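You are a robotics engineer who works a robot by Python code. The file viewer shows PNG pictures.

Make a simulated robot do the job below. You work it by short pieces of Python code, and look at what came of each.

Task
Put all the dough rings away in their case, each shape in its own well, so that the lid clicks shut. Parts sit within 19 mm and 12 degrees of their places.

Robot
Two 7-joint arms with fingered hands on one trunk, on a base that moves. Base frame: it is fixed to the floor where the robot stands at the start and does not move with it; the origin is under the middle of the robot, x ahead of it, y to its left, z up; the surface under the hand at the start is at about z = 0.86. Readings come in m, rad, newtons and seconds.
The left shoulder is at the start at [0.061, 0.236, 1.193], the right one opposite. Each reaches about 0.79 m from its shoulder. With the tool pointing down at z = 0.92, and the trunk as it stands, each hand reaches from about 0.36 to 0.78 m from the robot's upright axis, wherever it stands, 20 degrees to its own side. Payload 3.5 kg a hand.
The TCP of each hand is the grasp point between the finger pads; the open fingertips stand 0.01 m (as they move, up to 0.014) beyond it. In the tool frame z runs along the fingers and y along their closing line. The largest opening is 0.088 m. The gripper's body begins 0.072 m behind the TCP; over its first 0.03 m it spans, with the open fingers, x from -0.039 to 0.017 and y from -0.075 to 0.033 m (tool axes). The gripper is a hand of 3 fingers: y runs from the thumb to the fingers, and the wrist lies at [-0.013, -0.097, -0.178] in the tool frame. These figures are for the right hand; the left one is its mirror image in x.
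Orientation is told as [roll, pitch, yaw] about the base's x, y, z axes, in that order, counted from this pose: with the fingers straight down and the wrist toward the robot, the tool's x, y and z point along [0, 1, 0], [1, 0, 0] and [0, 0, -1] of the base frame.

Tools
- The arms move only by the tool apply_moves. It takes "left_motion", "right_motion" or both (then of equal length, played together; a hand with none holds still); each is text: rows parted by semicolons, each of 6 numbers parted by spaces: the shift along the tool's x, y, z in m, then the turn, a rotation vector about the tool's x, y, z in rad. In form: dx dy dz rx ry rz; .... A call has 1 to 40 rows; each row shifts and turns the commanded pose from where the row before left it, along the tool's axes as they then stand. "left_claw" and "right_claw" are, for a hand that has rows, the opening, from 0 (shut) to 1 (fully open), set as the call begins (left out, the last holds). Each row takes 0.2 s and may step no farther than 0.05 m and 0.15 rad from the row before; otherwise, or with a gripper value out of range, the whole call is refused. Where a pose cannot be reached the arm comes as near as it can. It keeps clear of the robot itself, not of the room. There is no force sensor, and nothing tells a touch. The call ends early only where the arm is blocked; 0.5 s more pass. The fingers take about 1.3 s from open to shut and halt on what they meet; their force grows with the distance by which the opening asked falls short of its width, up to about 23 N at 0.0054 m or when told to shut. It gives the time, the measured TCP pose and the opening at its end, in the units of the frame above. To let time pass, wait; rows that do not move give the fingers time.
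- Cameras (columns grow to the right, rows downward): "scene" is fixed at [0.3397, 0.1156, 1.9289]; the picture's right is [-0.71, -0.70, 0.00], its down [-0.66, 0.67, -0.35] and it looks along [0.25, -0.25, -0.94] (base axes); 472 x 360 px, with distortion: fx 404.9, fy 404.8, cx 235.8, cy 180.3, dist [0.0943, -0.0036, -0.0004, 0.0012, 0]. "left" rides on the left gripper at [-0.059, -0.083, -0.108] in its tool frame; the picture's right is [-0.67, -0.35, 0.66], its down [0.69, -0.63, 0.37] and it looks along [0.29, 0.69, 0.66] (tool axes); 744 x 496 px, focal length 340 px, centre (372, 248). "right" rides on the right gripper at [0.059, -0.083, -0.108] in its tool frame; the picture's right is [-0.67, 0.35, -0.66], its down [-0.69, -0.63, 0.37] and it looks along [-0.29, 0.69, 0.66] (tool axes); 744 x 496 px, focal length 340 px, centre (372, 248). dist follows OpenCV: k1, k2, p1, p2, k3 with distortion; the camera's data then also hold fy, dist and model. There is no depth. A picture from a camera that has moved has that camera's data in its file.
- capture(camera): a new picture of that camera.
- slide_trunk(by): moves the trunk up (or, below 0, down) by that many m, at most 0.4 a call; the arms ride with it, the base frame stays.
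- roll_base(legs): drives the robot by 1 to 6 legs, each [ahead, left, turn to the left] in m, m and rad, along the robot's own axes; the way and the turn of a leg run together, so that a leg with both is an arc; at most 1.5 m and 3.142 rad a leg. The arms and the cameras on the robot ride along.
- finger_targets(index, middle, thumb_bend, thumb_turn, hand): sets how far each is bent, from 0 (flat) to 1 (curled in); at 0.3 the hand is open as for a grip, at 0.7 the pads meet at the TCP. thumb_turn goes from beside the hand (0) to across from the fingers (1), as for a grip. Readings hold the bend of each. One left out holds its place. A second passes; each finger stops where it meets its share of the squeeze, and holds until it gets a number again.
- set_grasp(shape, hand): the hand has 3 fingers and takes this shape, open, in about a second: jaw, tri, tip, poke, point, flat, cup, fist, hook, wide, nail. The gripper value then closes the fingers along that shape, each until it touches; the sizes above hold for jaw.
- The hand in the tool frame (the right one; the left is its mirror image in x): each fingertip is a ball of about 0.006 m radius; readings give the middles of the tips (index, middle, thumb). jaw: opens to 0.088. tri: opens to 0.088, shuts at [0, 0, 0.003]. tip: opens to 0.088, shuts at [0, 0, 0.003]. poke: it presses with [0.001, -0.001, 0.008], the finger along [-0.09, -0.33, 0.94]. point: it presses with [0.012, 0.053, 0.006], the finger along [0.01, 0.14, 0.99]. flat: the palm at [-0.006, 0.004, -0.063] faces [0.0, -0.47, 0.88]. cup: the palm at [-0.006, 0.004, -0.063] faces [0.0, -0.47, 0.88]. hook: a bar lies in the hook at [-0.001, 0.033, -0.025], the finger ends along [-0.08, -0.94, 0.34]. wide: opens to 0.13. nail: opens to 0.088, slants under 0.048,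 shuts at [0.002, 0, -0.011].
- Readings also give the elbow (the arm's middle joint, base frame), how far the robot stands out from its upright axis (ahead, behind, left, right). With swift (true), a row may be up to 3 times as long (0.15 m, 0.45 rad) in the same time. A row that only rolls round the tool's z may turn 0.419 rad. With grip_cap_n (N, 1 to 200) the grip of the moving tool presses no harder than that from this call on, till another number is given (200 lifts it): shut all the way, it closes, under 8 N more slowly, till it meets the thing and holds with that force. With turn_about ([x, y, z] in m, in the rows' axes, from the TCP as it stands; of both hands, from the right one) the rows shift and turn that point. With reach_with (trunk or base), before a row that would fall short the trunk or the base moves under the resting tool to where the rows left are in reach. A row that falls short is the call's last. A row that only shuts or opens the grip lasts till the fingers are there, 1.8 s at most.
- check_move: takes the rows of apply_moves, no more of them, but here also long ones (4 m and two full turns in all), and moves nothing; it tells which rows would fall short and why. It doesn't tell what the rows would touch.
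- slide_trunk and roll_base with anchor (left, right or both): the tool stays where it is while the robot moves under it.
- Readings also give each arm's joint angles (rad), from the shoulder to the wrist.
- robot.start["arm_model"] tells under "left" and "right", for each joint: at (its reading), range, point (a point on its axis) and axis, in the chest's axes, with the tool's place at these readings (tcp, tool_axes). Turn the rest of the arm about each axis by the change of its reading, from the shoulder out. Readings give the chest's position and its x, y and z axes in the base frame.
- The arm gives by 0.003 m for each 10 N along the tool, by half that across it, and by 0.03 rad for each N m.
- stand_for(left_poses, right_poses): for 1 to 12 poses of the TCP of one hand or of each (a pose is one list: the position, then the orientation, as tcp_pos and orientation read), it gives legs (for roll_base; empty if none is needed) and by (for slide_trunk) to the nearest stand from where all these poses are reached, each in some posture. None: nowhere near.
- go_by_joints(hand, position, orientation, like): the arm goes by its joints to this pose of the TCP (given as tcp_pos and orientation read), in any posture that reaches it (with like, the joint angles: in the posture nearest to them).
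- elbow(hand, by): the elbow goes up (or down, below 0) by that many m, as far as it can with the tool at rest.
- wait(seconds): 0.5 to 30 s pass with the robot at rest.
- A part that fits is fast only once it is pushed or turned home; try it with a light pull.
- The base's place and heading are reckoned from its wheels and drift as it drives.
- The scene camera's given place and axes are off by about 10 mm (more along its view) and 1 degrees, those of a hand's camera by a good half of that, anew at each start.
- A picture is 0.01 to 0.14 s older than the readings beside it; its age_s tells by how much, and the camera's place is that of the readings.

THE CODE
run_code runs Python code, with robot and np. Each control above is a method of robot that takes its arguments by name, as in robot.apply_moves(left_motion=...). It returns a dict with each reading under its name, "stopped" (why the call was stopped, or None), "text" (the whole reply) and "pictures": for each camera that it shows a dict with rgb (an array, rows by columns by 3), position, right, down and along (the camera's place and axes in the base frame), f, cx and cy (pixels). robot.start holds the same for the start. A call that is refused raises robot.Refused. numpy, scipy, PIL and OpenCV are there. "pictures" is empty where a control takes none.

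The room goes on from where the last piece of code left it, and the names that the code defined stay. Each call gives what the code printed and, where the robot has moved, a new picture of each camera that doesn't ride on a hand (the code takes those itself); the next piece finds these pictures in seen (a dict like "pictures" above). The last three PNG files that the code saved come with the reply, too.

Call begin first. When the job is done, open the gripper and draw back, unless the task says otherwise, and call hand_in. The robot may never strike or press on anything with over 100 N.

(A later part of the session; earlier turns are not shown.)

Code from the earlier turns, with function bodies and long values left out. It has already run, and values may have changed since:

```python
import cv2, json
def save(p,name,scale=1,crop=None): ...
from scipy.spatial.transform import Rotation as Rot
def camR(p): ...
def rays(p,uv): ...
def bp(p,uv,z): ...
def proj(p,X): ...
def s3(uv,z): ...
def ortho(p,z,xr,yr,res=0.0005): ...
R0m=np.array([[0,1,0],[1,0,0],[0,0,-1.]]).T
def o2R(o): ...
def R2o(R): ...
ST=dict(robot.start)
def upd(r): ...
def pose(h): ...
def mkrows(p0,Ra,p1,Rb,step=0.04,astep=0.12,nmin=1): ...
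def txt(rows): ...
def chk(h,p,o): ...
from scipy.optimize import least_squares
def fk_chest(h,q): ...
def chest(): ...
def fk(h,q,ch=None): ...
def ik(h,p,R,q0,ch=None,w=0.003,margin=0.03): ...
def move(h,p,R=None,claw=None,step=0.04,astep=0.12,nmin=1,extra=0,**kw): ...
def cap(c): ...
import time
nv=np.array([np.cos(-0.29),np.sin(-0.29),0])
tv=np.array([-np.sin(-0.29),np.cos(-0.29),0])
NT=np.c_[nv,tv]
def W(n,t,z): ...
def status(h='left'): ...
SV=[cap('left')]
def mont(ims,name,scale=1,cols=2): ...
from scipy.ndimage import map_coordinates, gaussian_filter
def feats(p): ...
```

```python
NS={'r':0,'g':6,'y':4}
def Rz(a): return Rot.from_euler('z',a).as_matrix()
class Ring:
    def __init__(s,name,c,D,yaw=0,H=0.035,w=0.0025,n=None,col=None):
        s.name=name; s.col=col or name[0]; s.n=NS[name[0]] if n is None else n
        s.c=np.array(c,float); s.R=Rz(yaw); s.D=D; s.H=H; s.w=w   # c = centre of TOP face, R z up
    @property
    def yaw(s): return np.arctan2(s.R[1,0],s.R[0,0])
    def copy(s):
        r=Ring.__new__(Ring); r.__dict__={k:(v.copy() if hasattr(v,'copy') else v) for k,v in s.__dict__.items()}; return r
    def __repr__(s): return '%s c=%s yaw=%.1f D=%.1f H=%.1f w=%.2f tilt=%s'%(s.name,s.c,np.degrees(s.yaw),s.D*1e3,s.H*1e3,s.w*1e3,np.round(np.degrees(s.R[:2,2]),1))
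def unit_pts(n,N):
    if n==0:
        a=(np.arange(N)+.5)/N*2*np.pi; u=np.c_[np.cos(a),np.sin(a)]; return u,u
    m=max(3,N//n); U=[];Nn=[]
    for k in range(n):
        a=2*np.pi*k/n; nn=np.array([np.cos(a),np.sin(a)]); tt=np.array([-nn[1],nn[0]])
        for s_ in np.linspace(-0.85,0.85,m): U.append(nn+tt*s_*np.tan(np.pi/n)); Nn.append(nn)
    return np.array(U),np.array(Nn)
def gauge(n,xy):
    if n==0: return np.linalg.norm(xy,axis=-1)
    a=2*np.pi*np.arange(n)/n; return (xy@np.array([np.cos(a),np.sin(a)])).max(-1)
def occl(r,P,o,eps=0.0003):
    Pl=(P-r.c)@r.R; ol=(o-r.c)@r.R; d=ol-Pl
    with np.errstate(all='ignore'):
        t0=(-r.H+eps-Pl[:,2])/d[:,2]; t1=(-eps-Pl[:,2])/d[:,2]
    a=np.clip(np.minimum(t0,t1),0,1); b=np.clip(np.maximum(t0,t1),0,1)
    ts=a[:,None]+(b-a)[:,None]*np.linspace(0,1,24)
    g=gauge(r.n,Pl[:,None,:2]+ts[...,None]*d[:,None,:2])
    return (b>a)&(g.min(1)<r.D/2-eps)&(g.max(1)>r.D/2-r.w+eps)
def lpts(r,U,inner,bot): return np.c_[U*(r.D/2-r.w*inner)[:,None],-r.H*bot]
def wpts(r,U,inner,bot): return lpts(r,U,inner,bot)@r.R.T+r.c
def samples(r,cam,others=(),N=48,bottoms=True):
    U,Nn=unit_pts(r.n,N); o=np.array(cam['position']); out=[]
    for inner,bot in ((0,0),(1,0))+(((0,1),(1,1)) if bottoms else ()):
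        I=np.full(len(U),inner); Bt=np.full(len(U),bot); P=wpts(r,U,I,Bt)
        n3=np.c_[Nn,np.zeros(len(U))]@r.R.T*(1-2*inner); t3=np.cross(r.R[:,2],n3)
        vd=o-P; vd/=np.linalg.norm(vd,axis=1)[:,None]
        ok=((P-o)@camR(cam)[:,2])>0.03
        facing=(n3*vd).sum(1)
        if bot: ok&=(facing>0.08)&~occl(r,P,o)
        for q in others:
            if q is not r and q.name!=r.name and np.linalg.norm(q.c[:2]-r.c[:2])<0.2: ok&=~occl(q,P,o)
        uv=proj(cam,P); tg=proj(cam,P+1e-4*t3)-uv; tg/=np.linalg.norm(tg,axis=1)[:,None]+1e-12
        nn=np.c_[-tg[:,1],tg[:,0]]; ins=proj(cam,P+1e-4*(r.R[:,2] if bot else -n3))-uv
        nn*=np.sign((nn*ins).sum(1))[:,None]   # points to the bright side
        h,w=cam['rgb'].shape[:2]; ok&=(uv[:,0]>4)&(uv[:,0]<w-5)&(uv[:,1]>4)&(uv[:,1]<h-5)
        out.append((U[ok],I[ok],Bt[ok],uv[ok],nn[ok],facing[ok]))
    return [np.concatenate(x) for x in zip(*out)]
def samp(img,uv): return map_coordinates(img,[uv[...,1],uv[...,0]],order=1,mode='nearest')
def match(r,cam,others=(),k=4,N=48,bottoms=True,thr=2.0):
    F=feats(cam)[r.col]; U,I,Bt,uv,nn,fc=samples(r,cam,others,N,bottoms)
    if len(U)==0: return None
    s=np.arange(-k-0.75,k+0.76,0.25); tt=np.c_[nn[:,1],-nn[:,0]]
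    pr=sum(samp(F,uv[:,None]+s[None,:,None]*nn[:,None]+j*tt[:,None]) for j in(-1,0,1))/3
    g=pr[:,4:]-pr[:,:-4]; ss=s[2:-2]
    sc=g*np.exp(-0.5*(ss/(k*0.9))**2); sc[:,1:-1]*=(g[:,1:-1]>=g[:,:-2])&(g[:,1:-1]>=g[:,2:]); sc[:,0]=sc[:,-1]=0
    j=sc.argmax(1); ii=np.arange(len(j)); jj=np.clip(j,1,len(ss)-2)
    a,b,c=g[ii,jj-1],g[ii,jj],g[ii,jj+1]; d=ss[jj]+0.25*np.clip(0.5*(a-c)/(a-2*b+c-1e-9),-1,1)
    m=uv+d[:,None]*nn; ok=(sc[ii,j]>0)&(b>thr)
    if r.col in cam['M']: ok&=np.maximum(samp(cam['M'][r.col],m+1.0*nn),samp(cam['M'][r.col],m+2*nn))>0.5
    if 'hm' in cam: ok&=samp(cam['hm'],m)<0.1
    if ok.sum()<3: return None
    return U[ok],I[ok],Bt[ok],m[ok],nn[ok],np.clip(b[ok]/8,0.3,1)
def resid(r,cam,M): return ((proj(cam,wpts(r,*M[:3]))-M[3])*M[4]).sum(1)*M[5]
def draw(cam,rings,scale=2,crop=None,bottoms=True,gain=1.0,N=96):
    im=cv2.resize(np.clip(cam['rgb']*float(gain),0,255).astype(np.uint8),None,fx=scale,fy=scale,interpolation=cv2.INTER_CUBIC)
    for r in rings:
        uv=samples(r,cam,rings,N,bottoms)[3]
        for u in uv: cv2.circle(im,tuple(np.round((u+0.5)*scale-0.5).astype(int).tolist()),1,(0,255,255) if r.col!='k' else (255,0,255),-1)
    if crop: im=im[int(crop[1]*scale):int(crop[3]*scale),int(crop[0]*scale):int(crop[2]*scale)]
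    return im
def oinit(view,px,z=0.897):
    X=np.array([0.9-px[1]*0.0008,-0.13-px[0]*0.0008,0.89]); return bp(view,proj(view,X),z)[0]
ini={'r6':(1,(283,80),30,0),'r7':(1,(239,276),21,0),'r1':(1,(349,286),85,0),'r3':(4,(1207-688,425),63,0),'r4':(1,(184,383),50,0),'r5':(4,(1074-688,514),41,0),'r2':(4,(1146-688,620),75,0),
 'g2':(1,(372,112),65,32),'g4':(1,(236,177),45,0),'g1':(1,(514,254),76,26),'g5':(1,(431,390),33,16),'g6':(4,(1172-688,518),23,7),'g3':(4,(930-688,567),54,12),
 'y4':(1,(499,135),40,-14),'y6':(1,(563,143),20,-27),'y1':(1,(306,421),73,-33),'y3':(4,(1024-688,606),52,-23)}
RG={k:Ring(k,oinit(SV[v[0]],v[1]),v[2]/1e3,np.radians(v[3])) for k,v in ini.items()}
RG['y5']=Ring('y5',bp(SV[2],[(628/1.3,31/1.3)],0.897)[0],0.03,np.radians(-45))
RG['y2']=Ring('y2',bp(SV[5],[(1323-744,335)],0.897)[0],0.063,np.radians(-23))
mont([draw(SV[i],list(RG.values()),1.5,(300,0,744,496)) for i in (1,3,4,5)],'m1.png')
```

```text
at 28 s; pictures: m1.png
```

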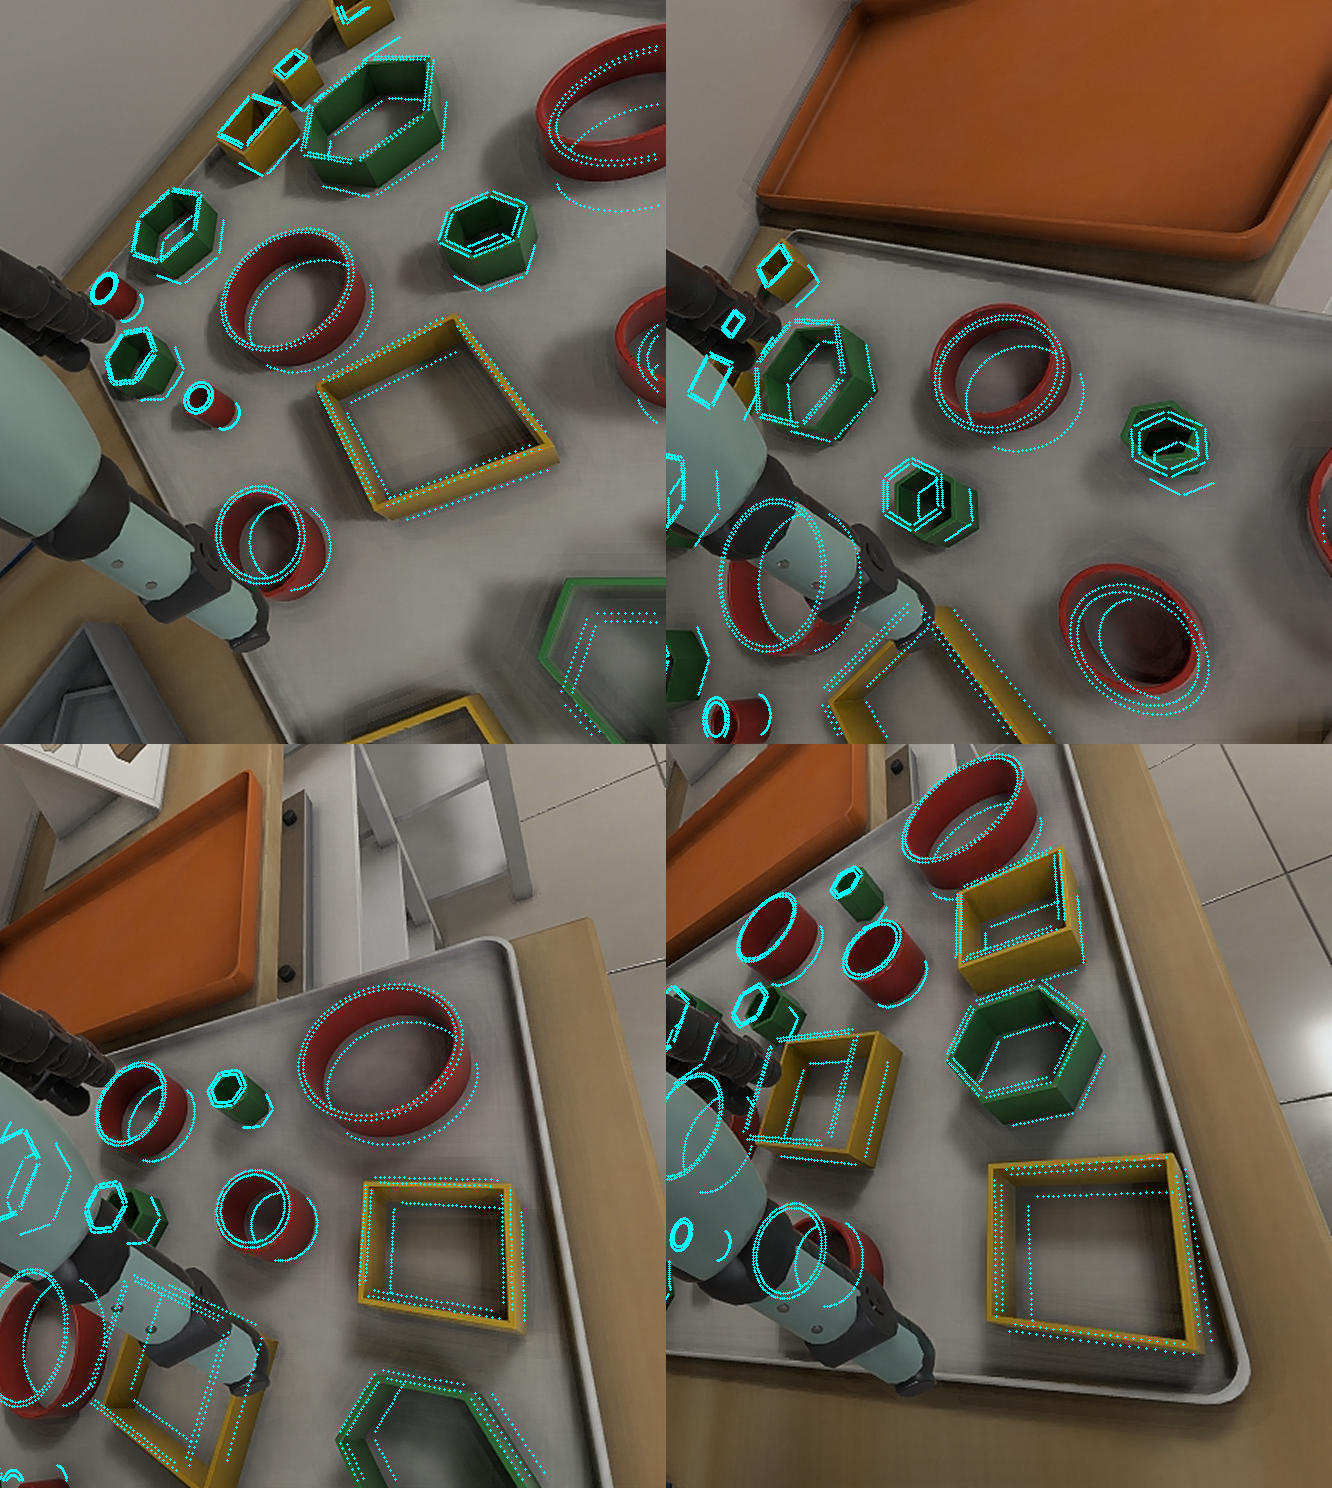

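```python
hmp=np.array([(0,200),(30,212),(175,150),(250,143),(275,148),(300,168),(365,197),(380,215),(362,250),(345,250),(325,245),(370,300),(390,325),(445,350),(480,405),(480,435),(455,438),(400,415),(355,378),(325,365),(218,305),(165,385),(92,460),(85,496),(0,496)],np.int32)
HM0=np.zeros((496,744),np.uint8); cv2.fillPoly(HM0,[hmp],1); HM0=cv2.dilate(HM0,np.ones((5,5),np.uint8)).astype(np.float32)
for v in SV: v['hm']=HM0
def score(r,cam,dP,N=40,sig=1.0,others=(),bottoms=True):
    F=feats(cam)[r.col]; key=('Fs',r.col,sig)
    if key not in cam: cam[key]=gaussian_filter(F,sig)
    F=cam[key]; U,I,Bt,uv,nn,fc=samples(r,cam,others,N,bottoms)
    if len(U)==0: return np.zeros(len(dP)),0
    P=wpts(r,U,I,Bt); uv=proj(cam,(P[None]+dP[:,None]).reshape(-1,3)).reshape(len(dP),-1,2)
    g=samp(F,uv+sig*nn)-samp(F,uv-sig*nn); g=np.clip(g,-5,12)
    if 'hm' in cam: g*=1-samp(cam['hm'],uv)
    return g.sum(1),len(U)
def grid(a,st):
    g=np.arange(-a,a+1e-9,st); X,Y=np.meshgrid(g,g); return np.c_[X.ravel(),Y.ravel(),0*X.ravel()]
def fit1(r,cams,free=('x','y','yaw'),ks=(4,3,2,1.5),others=(),N=48,bottoms=True,prior=None):
    r=r.copy(); ri=r.copy(); sc={'x':1e-3,'y':1e-3,'z':1e-3,'yaw':.02,'tx':.02,'ty':.02,'D':1e-3,'H':1e-3,'w':1e-3}
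    free=[f for f in free if not(f=='yaw' and r.n==0)]
    def app(x):
        q=ri.copy(); d={f:v*sc[f] for f,v in zip(free,x)}; g=lambda k:d.get(k,0)
        q.c+=[g('x'),g('y'),g('z')]; q.R=Rot.from_rotvec([g('tx'),g('ty'),0]).as_matrix()@q.R@Rz(g('yaw')); q.D+=g('D'); q.H+=g('H'); q.w+=g('w'); return q
    x=np.zeros(len(free)); pw=np.array([(prior or {}).get(f,0.02) for f in free]); r.n_=0; r.rms=9
    for k in ks:
        Ms=[(c,match(r,c,others,k,N,bottoms)) for c in cams]; Ms=[m for m in Ms if m[1] is not None]
        if not Ms: return r
        def f(x):
            q=app(x); return np.concatenate([resid(q,c,M) for c,M in Ms]+[pw*x])
        s=least_squares(f,x,loss='soft_l1',f_scale=0.4,max_nfev=15); x=s.x; r=app(x)
        r.n_=len(s.fun)-len(x); r.rms=1.48*np.median(np.abs(s.fun))
    return r
for r in RG.values(): r.H=0.031
obs=[]; G=grid(0.018,0.001)
for vi,v in enumerate(SV[:9]):
    for k,r in RG.items():
        u=proj(v,r.c)[0]
        if not(20<u[0]<720 and 15<u[1]<480) or HM0[int(u[1]),int(u[0])]: continue
        s,n=score(r,v,G,sig=1.5); q=r.copy(); q.c+=G[s.argmax()]
        q=fit1(q,[v],('x','y','yaw','D','H'))
        if q.n_>60 and q.rms<0.5: obs.append((vi,k,proj(v,q.c)[0],q))
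print(len(obs))
def adj(v,m,dv=None):
    R=camR(v); p=np.array(v['position']); p=p+R@m[:3]; R=R@Rot.from_rotvec(m[3:6]).as_matrix()
    if dv is not None: p=p+dv[:3]; R=Rot.from_rotvec(dv[3:]).as_matrix()@R
    o=dict(v); o.update(position=p,right=R[:,0],down=R[:,1],along=R[:,2]); return o
names=list(RG)
def f(x):
    cs=[adj(v,x[:6]) for v in SV[:9]]
    return np.concatenate([proj(cs[vi],np.r_[x[7+2*names.index(k):9+2*names.index(k)],x[6]])[0]-u for vi,k,u,q in obs])
x0=np.r_[np.zeros(6),0.897,np.concatenate([RG[k].c[:2] for k in names])]
s=least_squares(f,x0,loss='soft_l1',x_scale=0.001); print(s.x[:7],np.median(np.abs(s.fun)),np.sort(np.abs(s.fun))[-10:])
MNT=s.x[:6].copy()
for i,k in enumerate(names):
    RG[k].c=np.r_[s.x[7+2*i:9+2*i],s.x[6]]; o=[q for _,kk,_,q in obs if kk==k]
    if o: RG[k].R=Rz(np.median([q.yaw for q in o])); RG[k].D=np.median([q.D for q in o]); RG[k].H=np.median([q.H for q in o])
    print(len(o),RG[k])
```

```text
77
[-0.0193  0.0001 -0.0102 -0.0095 -0.0033  0.0055  0.9116] 0.42479983075782 [1.3042 1.3656 1.4142 1.4233 1.4544 1.4794 1.4795 1.6888 1.7055 1.9049]
5 r6 c=[ 0.834  -0.3396  0.9116] yaw=0.0 D=32.5 H=26.2 w=2.50 tilt=[0. 0.]
6 r7 c=[ 0.6786 -0.3061  0.9116] yaw=0.0 D=23.4 H=26.1 w=2.50 tilt=[0. 0.]
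7 r1 c=[ 0.6713 -0.3928  0.9116] yaw=0.0 D=82.9 H=26.1 w=2.50 tilt=[0. 0.]
4 r3 c=[ 0.5686 -0.537   0.9116] yaw=0.0 D=62.8 H=26.2 w=2.50 tilt=[0. 0.]
2 r4 c=[ 0.5929 -0.2589  0.9116] yaw=0.0 D=53.1 H=26.3 w=2.50 tilt=[0. 0.]
3 r5 c=[ 0.4974 -0.4303  0.9116] yaw=0.0 D=43.2 H=26.3 w=2.50 tilt=[0. 0.]
2 r2 c=[ 0.4151 -0.4883  0.9116] yaw=0.0 D=73.3 H=26.3 w=2.50 tilt=[0. 0.]
6 g2 c=[ 0.8084 -0.4106  0.9116] yaw=31.1 D=63.4 H=26.7 w=2.50 tilt=[0. 0.]
7 g4 c=[ 0.7559 -0.3031  0.9116] yaw=8.2 D=43.2 H=26.7 w=2.50 tilt=[0. 0.]
5 g1 c=[ 0.6928 -0.5221  0.9116] yaw=31.9 D=73.5 H=26.6 w=2.50 tilt=[0. 0.]
6 g5 c=[ 0.5867 -0.4583  0.9116] yaw=13.8 D=33.8 H=26.6 w=2.50 tilt=[0. 0.]
3 g6 c=[ 0.4934 -0.5069  0.9116] yaw=-12.5 D=23.7 H=26.4 w=2.50 tilt=[ 0. -0.]
1 g3 c=[ 0.4575 -0.3187  0.9116] yaw=11.4 D=53.5 H=26.7 w=2.50 tilt=[0. 0.]
5 y4 c=[ 0.7864 -0.5081  0.9116] yaw=-15.8 D=44.2 H=26.7 w=2.50 tilt=[ 0. -0.]
3 y6 c=[ 0.7819 -0.5601  0.9116] yaw=-24.4 D=24.1 H=27.0 w=2.50 tilt=[ 0. -0.]
5 y1 c=[ 0.5634 -0.3599  0.9116] yaw=-33.6 D=73.4 H=26.4 w=2.50 tilt=[ 0. -0.]
2 y3 c=[ 0.4266 -0.3899  0.9116] yaw=-22.0 D=53.5 H=26.0 w=2.50 tilt=[ 0. -0.]
4 y5 c=[ 0.7632 -0.6188  0.9116] yaw=-46.4 D=33.9 H=26.7 w=2.50 tilt=[ 0. -0.]
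1 y2 c=[ 0.4737 -0.2277  0.9116] yaw=-24.0 D=63.4 H=25.9 w=2.50 tilt=[ 0. -0.]
at 28 s; pictures: none, as the robot has not moved
```

```python
def Rt(yaw,rx=0,ry=0): return Rz(yaw)@Rot.from_euler('xy',[rx,ry]).as_matrix()@R0m
move('left',W(0.62,0.05,1.04),[0,0,-0.4],step=0.03)
for p,R in [(W(0.68,-0.12,1.0),Rt(-0.5,0,0.4)),(W(0.68,-0.12,1.0),Rt(-0.5,0,-0.4)),(W(0.68,-0.14,1.0),Rt(-0.5,-0.45,0)),(W(0.68,-0.10,1.0),Rt(-0.5,0.45,0))]:
    t=chk('left',p,R2o(R))
    if not t.startswith('every'): print('skip',t[:200]); continue
    r=move('left',p,R,step=0.03); status(); SV.append(cap('left')); SV[-1]['hm']=HM0
    if r['stopped']: break
move('left',W(0.66,-0.10,1.02),[0,0,-0.5],step=0.03)
mont(SV[11:],'m1.png')
```

```text
tcp [ 0.6165 -0.3096  1.0013] nt [ 0.6793 -0.1204] o [ 0.006  0.401 -0.495] w 0.0875 elb [0.4529 0.0691] 1.0963 q [1.573, 0.677, -0.747, 1.225, 1.969, -2.224, 1.337] out [0.684, 0.262, 0.393, 0.611]
tcp [ 0.6183 -0.3096  0.9993] nt [ 0.681  -0.1199] o [-0.003 -0.407 -0.501] w 0.0875 elb [0.3926 0.1493] 1.0 q [1.107, 0.833, -0.553, 1.977, 1.014, -1.6, 1.304] out [0.668, 0.262, 0.473, 0.609]
tcp [ 0.6105 -0.3293  1.0016] nt [ 0.6792 -0.141 ] o [-0.459  0.006 -0.505] w 0.0875 elb [0.4083 0.1327] 1.018 q [1.197, 0.785, -0.447, 1.628, 1.637, -1.613, 1.234] out [0.678, 0.262, 0.46, 0.61]
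tcp [ 0.6226 -0.2901  0.9988] nt [ 0.6796 -0.1   ] o [ 0.45  -0.001 -0.492] w 0.0875 elb [0.4428 0.0994] 1.0824 q [1.494, 0.782, -0.888, 1.702, 1.475, -2.171, 1.405] out [0.674, 0.262, 0.419, 0.61]
at 39 s; pictures: scene, m1.png
```

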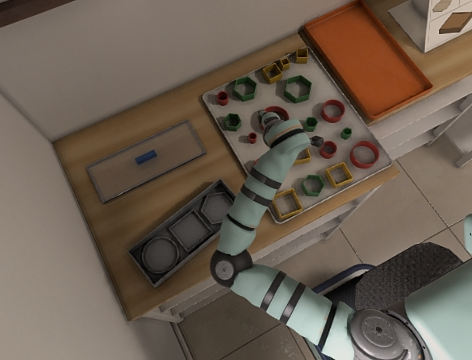

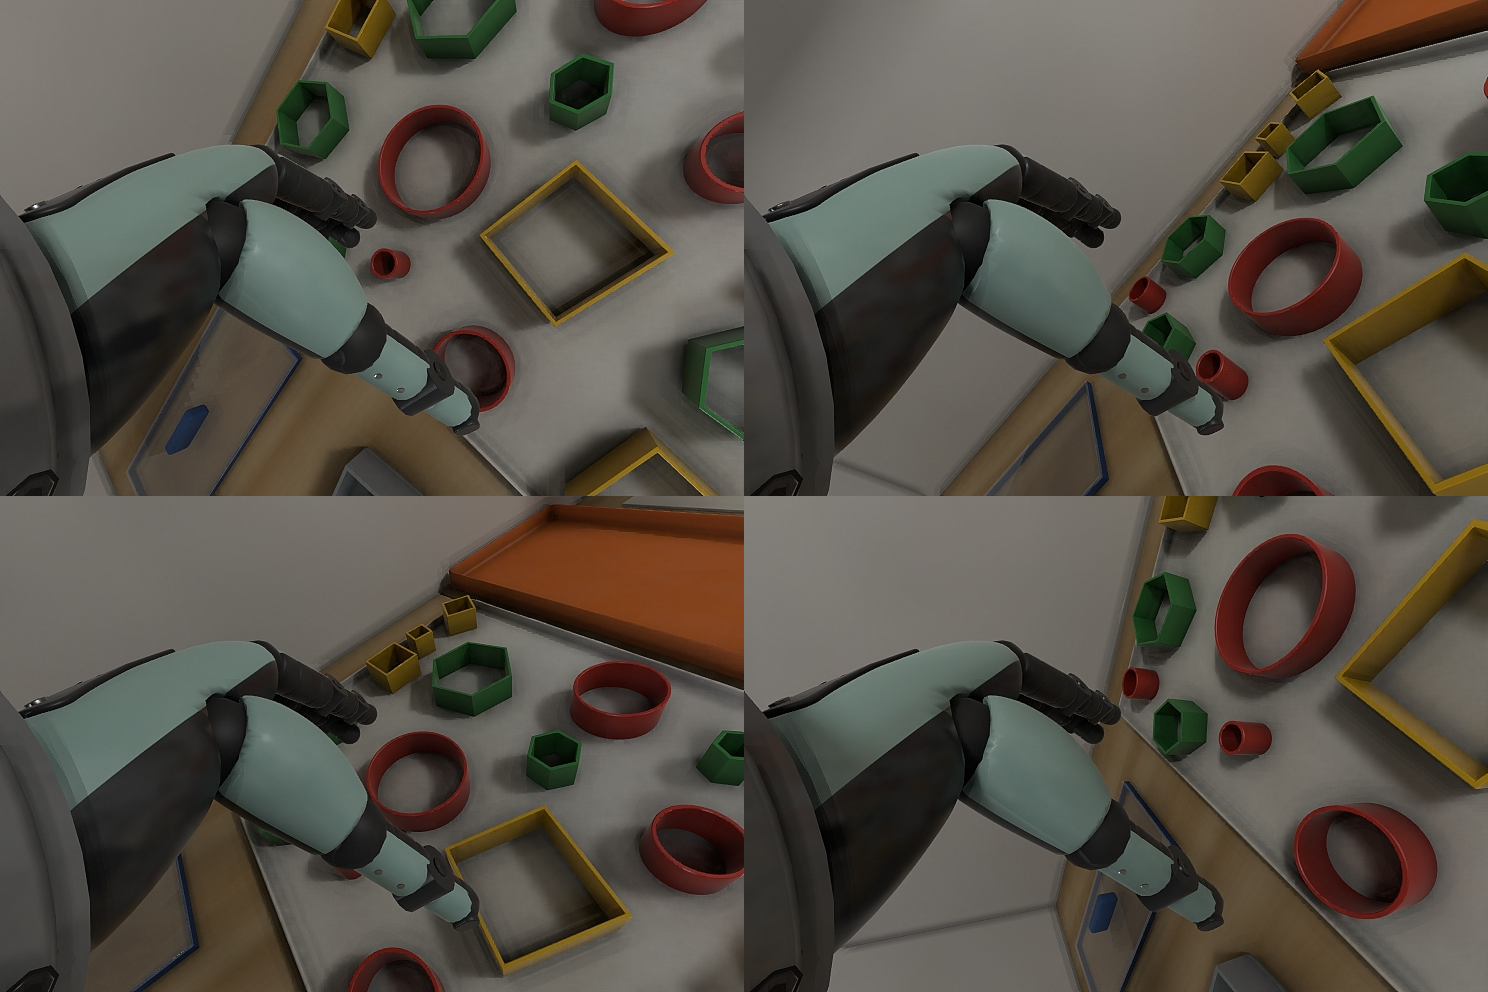

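```python
upc=camR(SV[0]).T@np.array([0,0,1.]); dz=MNT[:3]@upc; MNT[:3]-=dz*upc
for r in RG.values(): r.c[2]-=dz
VI=list(range(9))+[11,12,13,14]
obs=[]; G=grid(0.012,0.001)
for vi in VI:
    v=adj(SV[vi],MNT); feats(v)
    for k,r in RG.items():
        u=proj(v,r.c)[0]
        if not(20<u[0]<720 and 15<u[1]<480) or HM0[int(u[1]),int(u[0])]: continue
        s,n=score(r,v,G,sig=1.5); q=r.copy(); q.c+=G[s.argmax()]
        q=fit1(q,[v],('x','y','yaw','D','H'))
        if q.n_>60 and q.rms<0.5: obs.append((vi,k,proj(v,q.c)[0],q))
def f(x):
    cs=[adj(v,x[:6]) for v in SV]
    return np.concatenate([proj(cs[vi],np.r_[x[7+2*names.index(k):9+2*names.index(k)],x[6]])[0]-u for vi,k,u,q in obs])
x0=np.r_[MNT,RG['r1'].c[2],np.concatenate([RG[k].c[:2] for k in names])]
s=least_squares(f,x0,loss='soft_l1',x_scale=0.001); print(len(obs),s.x[:7],np.median(np.abs(s.fun)),np.sort(np.abs(s.fun))[-10:])
MNT=s.x[:6].copy()
for i,k in enumerate(names): RG[k].c=np.r_[s.x[7+2*i:9+2*i],s.x[6]]; RG[k].H=0.0265
DV={vi:np.zeros(6) for vi in VI}
from scipy.sparse import lil_matrix
def BA(k):
    global MNT
    Ms=[]
    for vi in VI:
        c=adj(SV[vi],MNT,DV[vi]); feats(c)
        for nm,r in RG.items():
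            M=match(r,c,list(RG.values()),k,N=24)
            if M is not None: Ms.append((vi,nm,M))
    nr=len(names); o1=13; o2=o1+4*nr
    def unpack(x):
        rs={}
        for i,nm in enumerate(names):
            q=RG[nm].copy(); a=x[o1+4*i:o1+4*i+4]; q.c=np.r_[a[:2],x[6]]; q.R=Rz(a[2]*20); q.D=a[3]; j='rgy'.index(nm[0]); q.H=x[7+j]; q.w=x[10+j]; rs[nm]=q
        return rs,{vi:x[o2+6*j:o2+6*j+6] for j,vi in enumerate(VI)}
    def f(x):
        rs,dv=unpack(x); cs={vi:adj(SV[vi],x[:6],dv[vi]) for vi in VI}
        return np.concatenate([resid(rs[nm],cs[vi],M) for vi,nm,M in Ms]+[dv[vi]/np.array([.001]*3+[.003]*3)*0.3 for vi in VI]+[x[o1+2:o2:4]*0.01])
    x=np.r_[MNT,RG['r1'].c[2],[RG[c+'1'].H for c in 'rgy'],[RG[c+'1'].w for c in 'rgy'],np.concatenate([np.r_[RG[n].c[:2],RG[n].yaw/20,RG[n].D] for n in names]),np.concatenate([DV[vi] for vi in VI])]
    for it in range(3):
        r0=f(x); J=np.array([(f(x+1e-6*e)-r0)/1e-6 for e in np.eye(len(x))]).T
        for _ in range(3):
            w=1/np.sqrt(1+((r0+(J@dx if _ else 0))/0.5)**2); dx=-np.linalg.lstsq(J*w[:,None],r0*w,rcond=None)[0]
        x=x+dx
    rs,dv=unpack(x); RG.update(rs); DV.update(dv); MNT=x[:6].copy(); print(k,len(r0),1.48*np.median(np.abs(f(x))),x[:13])
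t=time.time()
for k in (3,1.5): BA(k)
print(time.time()-t)
for vi in VI: print(vi,DV[vi]*1e3)
for k in sorted(RG): print(RG[k])
mont([draw(adj(SV[i],MNT,DV[i]),list(RG.values()),1.5,(300,0,744,496),N=36) for i in (1,3,4,5)],'m1.png')
```

```text
105 [-0.0058  0.0068  0.0027 -0.0106 -0.0071  0.0027  0.8926] 0.4469058712042653 [1.4238 1.4814 1.5389 1.5588 1.5993 1.8494 1.9869 2.2718 2.7312 3.9728]
3 6417 0.3914730092767737 [-0.0061  0.0084  0.0034 -0.0076 -0.0048  0.0024  0.8931  0.0265  0.0269  0.0269  0.0028  0.0025  0.0025]
1.5 4615 0.2529884146592549 [-0.0057  0.008   0.0032 -0.0079 -0.0062  0.0023  0.8929  0.0262  0.0269  0.027   0.0031  0.0025  0.0025]
11.487232208251953
0 [ 0.7923  0.0793 -0.5735  1.309   1.2365 -0.5401]
1 [0.2055 0.7863 0.0519 1.015  0.2166 0.5206]
2 [ 1.4919  0.4555 -0.1887 -0.0674 -0.1971 -0.5373]
3 [ 0.4807  0.9478  1.1481  0.148  -0.8691  0.3787]
4 [-0.6936 -0.6478 -0.0692  0.1812 -0.2272  1.5825]
5 [-0.1418  1.4391 -0.2473 -1.638  -0.6582 -0.5101]
6 [ 0.2695 -0.3611  0.3203 -1.296   2.3459  0.1873]
7 [-0.0894 -0.2806 -0.4556  0.6236 -0.2068 -0.6981]
8 [-1.1977 -0.4677  1.1861  0.2179  0.1877  0.4381]
11 [-0.1686  0.5745 -0.3024 -0.3393  0.7684  0.2108]
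12 [-0.4275 -0.8307  0.1418 -0.9568  0.2009  0.3485]
13 [ 0.0851 -0.4775  0.0004  0.6817 -0.086   0.4433]
14 [-0.3133 -0.5384 -0.393  -0.3957  1.0355 -1.8952]
g1 c=[ 0.6934 -0.5207  0.8929] yaw=32.0 D=73.9 H=26.9 w=2.49 tilt=[0. 0.]
g2 c=[ 0.8077 -0.4101  0.8929] yaw=31.2 D=63.8 H=26.9 w=2.49 tilt=[0. 0.]
g3 c=[ 0.4576 -0.317   0.8929] yaw=11.7 D=54.0 H=26.9 w=2.49 tilt=[0. 0.]
g4 c=[ 0.7552 -0.3027  0.8929] yaw=8.2 D=43.8 H=26.9 w=2.49 tilt=[0. 0.]
g5 c=[ 0.5874 -0.4572  0.8929] yaw=14.1 D=33.9 H=26.9 w=2.49 tilt=[0. 0.]
g6 c=[ 0.4942 -0.5062  0.8929] yaw=-12.7 D=23.9 H=26.9 w=2.49 tilt=[ 0. -0.]
r1 c=[ 0.6689 -0.3909  0.8929] yaw=3.6 D=73.2 H=26.2 w=3.15 tilt=[-0.  0.]
r2 c=[ 0.4175 -0.4787  0.8929] yaw=79.1 D=77.7 H=26.2 w=3.15 tilt=[-0.  0.]
r3 c=[ 0.5678 -0.5344  0.8929] yaw=-11.2 D=65.1 H=26.2 w=3.15 tilt=[ 0. -0.]
r4 c=[ 0.6062 -0.2393  0.8929] yaw=0.0 D=39.0 H=26.2 w=3.15 tilt=[0. 0.]
r5 c=[ 0.4957 -0.4298  0.8929] yaw=81.7 D=156.5 H=26.2 w=3.15 tilt=[0. 0.]
r6 c=[ 0.8327 -0.3395  0.8929] yaw=-11.3 D=20.0 H=26.2 w=3.15 tilt=[0. 0.]
r7 c=[ 0.6778 -0.3061  0.8929] yaw=19.6 D=28.0 H=26.2 w=3.15 tilt=[0. 0.]
y1 c=[ 0.564  -0.3595  0.8929] yaw=-33.3 D=74.1 H=27.0 w=2.47 tilt=[ 0. -0.]
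y2 c=[ 0.4734 -0.2265  0.8929] yaw=-23.8 D=64.1 H=27.0 w=2.47 tilt=[ 0. -0.]
y3 c=[ 0.4263 -0.3903  0.8929] yaw=-21.7 D=54.0 H=27.0 w=2.47 tilt=[ 0. -0.]
y4 c=[ 0.7861 -0.5069  0.8929] yaw=-15.7 D=44.2 H=27.0 w=2.47 tilt=[ 0. -0.]
y5 c=[ 0.7641 -0.6174  0.8929] yaw=-46.3 D=34.0 H=27.0 w=2.47 tilt=[ 0. -0.]
y6 c=[ 0.7823 -0.5583  0.8929] yaw=-24.5 D=24.1 H=27.0 w=2.47 tilt=[ 0. -0.]
at 39 s; pictures: m1.png
```

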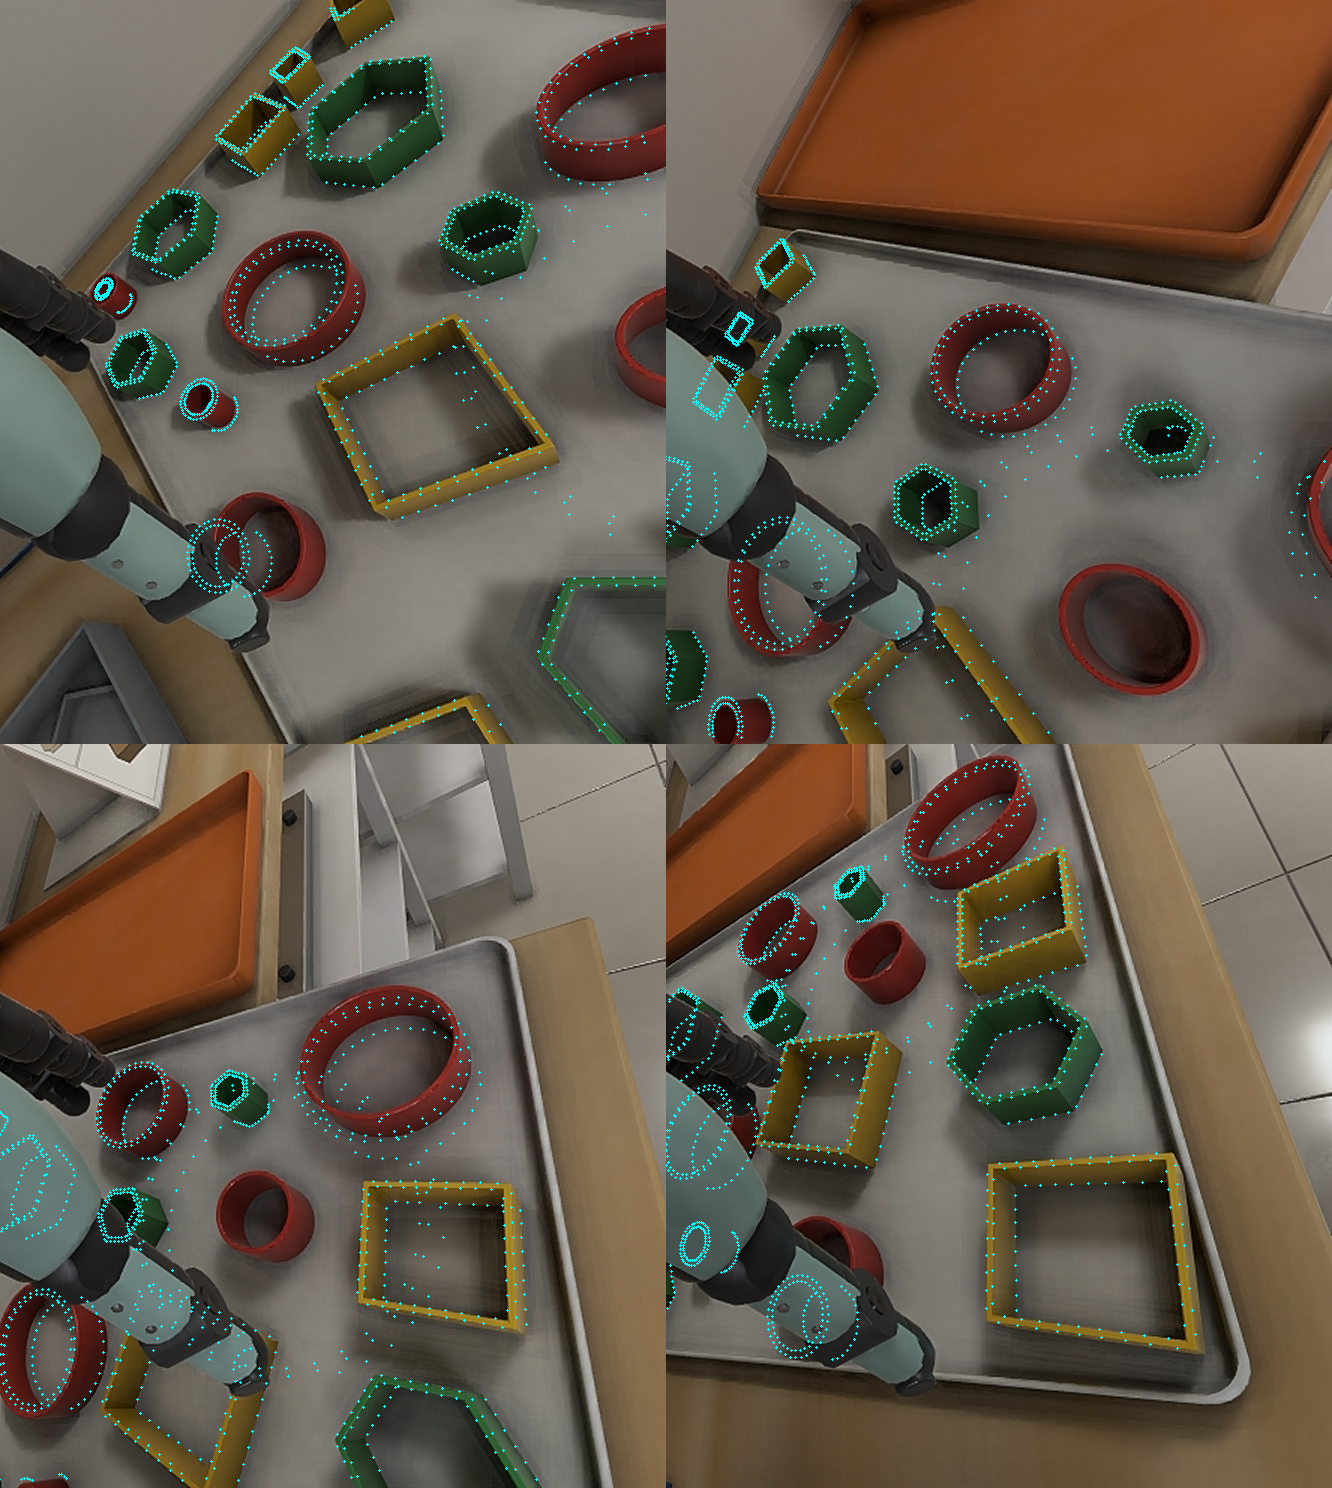

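```python
for i,k in enumerate(names):
    RG[k].H=0.027; RG[k].w=0.0025
    if k[0]=='r':
        RG[k].c=np.r_[s.x[7+2*i:9+2*i],0.8929]; RG[k].R=np.eye(3); RG[k].D=0.094-0.01*int(k[1])-0.0005
def BA(k):
    global MNT
    Ms=[]
    for vi in VI:
        c=adj(SV[vi],MNT,DV[vi]); feats(c)
        for nm,r in RG.items():
            M=match(r,c,list(RG.values()),k,N=24)
            if M is not None: Ms.append((vi,nm,M))
    nr=len(names); o1=13; o2=o1+4*nr
    def unpack(x):
        rs={}
        for i,nm in enumerate(names):
            q=RG[nm].copy(); a=x[o1+4*i:o1+4*i+4]; q.c=np.r_[a[:2],x[6]]; q.R=Rz(a[2]*20*(q.n>0)); q.D=a[3]; j='rgy'.index(nm[0]); q.H=x[7+j]; q.w=x[10+j]; rs[nm]=q
        return rs,{vi:x[o2+6*j:o2+6*j+6] for j,vi in enumerate(VI)}
    def f(x):
        rs,dv=unpack(x); cs={vi:adj(SV[vi],x[:6],dv[vi]) for vi in VI}
        return np.concatenate([resid(rs[nm],cs[vi],M) for vi,nm,M in Ms]+[dv[vi]/np.array([.0007]*3+[.001]*3)*0.4 for vi in VI]+[x[o1+2:o2:4]*0.01])
    x=np.r_[MNT,RG['r1'].c[2],[RG[c+'1'].H for c in 'rgy'],[RG[c+'1'].w for c in 'rgy'],np.concatenate([np.r_[RG[n].c[:2],RG[n].yaw/20,RG[n].D] for n in names]),np.concatenate([DV[vi] for vi in VI])]
    for it in range(2):
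        r0=f(x); J=np.array([(f(x+1e-6*e)-r0)/1e-6 for e in np.eye(len(x))]).T
        for _ in range(3):
            w=1/np.sqrt(1+((r0+(J@dx if _ else 0))/0.5)**2); dx=-np.linalg.lstsq(J*w[:,None],r0*w,rcond=None)[0]
        x=x+dx
    rs,dv=unpack(x); RG.update(rs); DV.update(dv); MNT=x[:6].copy(); print(k,len(r0),1.48*np.median(np.abs(f(x))),x[:13])
for k in (3,1.5,1.5): BA(k)
for k in sorted(RG): print(RG[k])
A=np.array([np.r_[v['tcp'][1].T@(v['position']-v['tcp'][0]),Rot.from_matrix(v['tcp'][1].T@camR(v)).as_rotvec()] for v in SV]); print(A.mean(0),A.std(0))
NOM=(A.mean(0)[:3],Rot.from_rotvec(A.mean(0)[3:]).as_matrix())
for vi in VI:
    v=SV[vi]; p,R=v['tcp']; print(vi,DV[vi]*1e3,'tcp-based minus given',(p+R@NOM[0]-v['position'])*1e3,Rot.from_matrix(R@NOM[1]@camR(v).T).as_rotvec()*1e3)
```

```text
3 6487 0.21119078254605178 [-0.0059  0.0078  0.0032 -0.0079 -0.006   0.0018  0.893   0.0267  0.0269  0.027   0.0025  0.0025  0.0025]
1.5 6367 0.2077433001297335 [-0.0059  0.0079  0.0031 -0.0078 -0.006   0.0018  0.893   0.0267  0.027   0.027   0.0025  0.0025  0.0025]
1.5 6365 0.20804409323980141 [-0.0059  0.0079  0.0031 -0.0078 -0.006   0.0018  0.893   0.0267  0.027   0.027   0.0025  0.0025  0.0025]
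g1 c=[ 0.6938 -0.5209  0.893 ] yaw=32.1 D=74.0 H=27.0 w=2.50 tilt=[0. 0.]
g2 c=[ 0.8082 -0.4101  0.893 ] yaw=31.2 D=63.9 H=27.0 w=2.50 tilt=[0. 0.]
g3 c=[ 0.4576 -0.3171  0.893 ] yaw=11.7 D=54.1 H=27.0 w=2.50 tilt=[0. 0.]
g4 c=[ 0.7555 -0.3027  0.893 ] yaw=8.2 D=43.9 H=27.0 w=2.50 tilt=[0. 0.]
g5 c=[ 0.5877 -0.4574  0.893 ] yaw=14.2 D=34.0 H=27.0 w=2.50 tilt=[0. 0.]
g6 c=[ 0.4944 -0.5065  0.893 ] yaw=-12.7 D=23.9 H=27.0 w=2.50 tilt=[ 0. -0.]
r1 c=[ 0.6713 -0.3925  0.893 ] yaw=0.0 D=83.9 H=26.7 w=2.54 tilt=[ 0. -0.]
r2 c=[ 0.4154 -0.4887  0.893 ] yaw=0.0 D=74.0 H=26.7 w=2.54 tilt=[0. 0.]
r3 c=[ 0.5696 -0.5361  0.893 ] yaw=0.0 D=63.9 H=26.7 w=2.54 tilt=[0. 0.]
r4 c=[ 0.5921 -0.2591  0.893 ] yaw=0.0 D=54.0 H=26.7 w=2.54 tilt=[ 0. -0.]
r5 c=[ 0.4981 -0.43    0.893 ] yaw=0.0 D=44.0 H=26.7 w=2.54 tilt=[0. 0.]
r6 c=[ 0.8336 -0.3392  0.893 ] yaw=0.0 D=33.5 H=26.7 w=2.54 tilt=[ 0. -0.]
r7 c=[ 0.6784 -0.3061  0.893 ] yaw=0.0 D=23.8 H=26.7 w=2.54 tilt=[ 0. -0.]
y1 c=[ 0.5643 -0.3596  0.893 ] yaw=-33.3 D=74.1 H=27.0 w=2.47 tilt=[ 0. -0.]
y2 c=[ 0.4734 -0.2264  0.893 ] yaw=-23.8 D=64.2 H=27.0 w=2.47 tilt=[ 0. -0.]
y3 c=[ 0.4264 -0.3905  0.893 ] yaw=-21.7 D=54.1 H=27.0 w=2.47 tilt=[ 0. -0.]
y4 c=[ 0.7866 -0.507   0.893 ] yaw=-15.6 D=44.2 H=27.0 w=2.47 tilt=[ 0. -0.]
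y5 c=[ 0.7646 -0.6178  0.893 ] yaw=-46.2 D=34.0 H=27.0 w=2.47 tilt=[ 0. -0.]
y6 c=[ 0.7828 -0.5586  0.893 ] yaw=-24.6 D=24.2 H=27.0 w=2.47 tilt=[ 0. -0.]
[-0.0596 -0.083  -0.1089 -0.7256 -0.8176 -2.2826] [0.001  0.0008 0.0009 0.0018 0.0018 0.0013]
0 [ 0.6292  0.0906 -0.5794  1.3667  0.7841 -0.569 ] tcp-based minus given [ 0.3105 -0.3709 -1.6055] [ 0.9356 -1.103   0.0742]
1 [0.1449 0.8619 0.1283 1.0334 0.2637 0.4581] tcp-based minus given [1.2119 0.4335 0.2112] [0.012  0.7896 0.9733]
2 [ 1.5379  0.5042 -0.0948 -0.031  -0.0297 -0.52  ] tcp-based minus given [ 2.0148  0.9533 -0.8419] [-1.6923 -0.275  -0.2241]
3 [ 0.5861  0.9069  1.3514  0.173  -0.541   0.4401] tcp-based minus given [1.0141 1.6886 1.8646] [0.2313 0.3198 0.2996]
4 [-0.6976 -0.5703  0.1812  0.2031 -0.0167  1.8873] tcp-based minus given [-1.157   0.7572 -0.6101] [-1.3022 -0.6461  1.5985]
5 [-0.1138  1.7764 -0.1017 -1.6372 -0.4184 -0.4712] tcp-based minus given [-0.5328  0.7617 -0.83  ] [ 0.9546 -0.7648  0.9788]
6 [ 0.2814 -0.0791  0.3896 -1.0918  2.0957  0.2231] tcp-based minus given [-0.7768 -0.1148  0.4438] [-1.0528  0.1662  2.2038]
7 [-0.0841 -0.206  -0.6293  0.3429 -0.6292 -0.8779] tcp-based minus given [ 0.0092 -0.7118  0.4495] [-0.8833 -1.6143 -1.7219]
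8 [-1.2606 -0.4636  1.0195  0.0034 -0.22    0.0494] tcp-based minus given [-0.6882  0.0991  0.4608] [ 2.0105 -0.6455 -0.3402]
11 [-0.1791  0.5642 -0.116   0.0616  0.8089 -0.032 ] tcp-based minus given [ 0.1944  0.2978 -0.8529] [ 0.4503 -0.0061 -0.8211]
12 [-0.3228 -0.8103  0.1062 -0.832   0.3783  0.4724] tcp-based minus given [ 0.5824 -0.8961  0.1952] [-0.1267  1.8197 -0.7248]
13 [ 0.1235 -0.3468 -0.0324  0.115   0.0141  0.4788] tcp-based minus given [0.9787 0.1037 1.0191] [ 0.075   0.7662 -2.3954]
14 [-0.2421 -0.3741 -0.579  -0.4118  0.7617 -1.9388] tcp-based minus given [-0.1744 -0.8653 -0.835 ] [-2.2458  2.7977 -0.07  ]
at 39 s; pictures: none, as the robot has not moved
```

```python
for k,r in RG.items():
    r.H=0.027; r.w=0.0025; r.D=round(r.D*100-0.4)/100+0.004
def cal(v):
    p,R=v['tcp']; o=dict(v); Rc=camR(v)
    pos=(p+R@NOM[0]+v['position'])/2; Rm=Rot.from_rotvec(0.5*Rot.from_matrix(R@NOM[1]@Rc.T).as_rotvec()).as_matrix()@Rc
    o.update(position=pos,right=Rm[:,0],down=Rm[:,1],along=Rm[:,2]); Rtool=Rm@NOM[1].T; o['T']=(pos-Rtool@NOM[0],Rtool)
    o=adj(o,MNT); feats(o); return o
def look():
    v=cal(cap('left')); v['tips']=np.array(ST['left_fingertips']); return v
CV=[cal(SV[9]),cal(SV[10])]
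for p,o in [(W(0.60,0.12,1.03),[0,0,-0.3]),(W(0.62,0.22,1.05),[0,0,-0.3]),(W(0.58,0.30,1.0),[0,0,0.0]),(W(0.62,0.22,0.98),[0,0,-0.6]),(W(0.76,0.20,1.0),[0,0,-0.2])]:
    t=chk('left',p,o)
    if not t.startswith('every'): print('skip',t[:200]); continue
    r=move('left',p,o,step=0.03); status(); CV.append(look())
    if r['stopped']: break
for v in CV: v['hm']=HM0
v=CV[-1]; im=v['rgb'].copy(); tp=v['T'][0]+v['tips']@v['T'][1].T
im=cv2.resize(im,None,fx=2,fy=2,interpolation=cv2.INTER_CUBIC)
for t in tp:
    u=proj(v,t)[0]; cv2.circle(im,tuple(int(a) for a in (u+.5)*2),int(2*340*0.006/np.linalg.norm(t-v['position'])),(255,0,0),1)
save(im,'a.png'); save(np.clip(CV[3]['rgb']*1.8,0,255).astype(np.uint8),'b.png',2); mont([np.clip(c['rgb']*1.8,0,255).astype(np.uint8) for c in (CV[2],CV[4],CV[5],CV[0])],'m1.png')
```

```text
move err [-0.0014  0.0018 -0.0024] [ 0.0058 -0.0049 -0.002 ] he tool's z of: [1.571, -1.222]
trunk travel left (down, up): [-0.18, 0.274]
robot x, y, heading: [-0.0067, -0.2594, -0.29]
stands out: [0.592, 0.262, 0.588, 0.609]
chest position: [0.0267, -0.2685, 1.0995]
chest axes: [[0.9378, -0.2831, -0.2008], [0.2891, 0.9573, 0.0002], [0.1922, -0.0582, 0.9796]]
tcp [ 0.6079 -0.0548  1.0276] nt [0.5982 0.1213] o [ 0.007 -0.003 -0.302] w 0.0875 elb [0.2737 0.2677] 1.0949 q [0.85, 1.454, -0.202, 1.897, 1.817, -1.724, 1.108] out [0.592, 0.262, 0.588, 0.609]
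move err [-0.0025 -0.0001  0.0017] [-0.0037  0.0084  0.006 ] the tool's z of: [1.396, -1.571]
trunk travel left (down, up): [-0.18, 0.274]
robot x, y, heading: [-0.0067, -0.2594, -0.29]
stands out: [0.612, 0.262, 0.582, 0.609]
chest position: [0.0266, -0.2682, 1.0984]
chest axes: [[0.9373, -0.283, -0.2032], [0.2891, 0.9573, 0.0001], [0.1945, -0.0588, 0.9791]]
tcp [0.6545 0.0334 1.0517] nt [0.6176 0.2192] o [-0.006  0.007 -0.294] w 0.0875 elb [0.2666 0.2695] 1.0975 q [0.846, 1.471, -0.108, 1.548, 1.908, -1.731, 0.756] out [0.612, 0.262, 0.582, 0.609]
move err [ 0.0027 -0.001  -0.0015] [-0.001 -0.006 -0.003] e tool's z of: [1.571, -1.571]
trunk travel left (down, up): [-0.18, 0.274]
robot x, y, heading: [-0.0067, -0.2594, -0.29]
stands out: [0.573, 0.262, 0.604, 0.609]
chest position: [0.0254, -0.2666, 1.1029]
chest axes: [[0.9384, -0.2834, -0.1977], [0.2891, 0.9573, -0.0001], [0.1893, -0.0571, 0.9803]]
tcp [0.6443 0.1206 0.9985] nt [0.5829 0.2998] o [-0.001 -0.006 -0.003] w 0.0875 elb [0.2085 0.2835] 1.0884 q [0.38, 1.518, 0.157, 1.574, 1.721, -1.534, 0.843] out [0.573, 0.262, 0.604, 0.609]
tcp [0.6557 0.0344 0.9802] nt [0.6185 0.2205] o [ 0.     0.003 -0.602] w 0.0875 elb [0.2652 0.268 ] 1.0498 q [0.661, 1.33, 0.01, 1.499, 1.922, -1.627, 0.312] out [0.615, 0.262, 0.588, 0.609]
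tcp [ 0.787  -0.0265  1.0017] nt [0.7617 0.1997] o [ 0.002  0.004 -0.202] w 0.0875 elb [0.3947 0.1772] 1.0776 q [1.311, 1.018, -0.375, 0.922, 1.449, -1.606, 0.555] out [0.756, 0.262, 0.514, 0.61]
at 48 s; pictures: scene, a.png, b.png, m1.png
```

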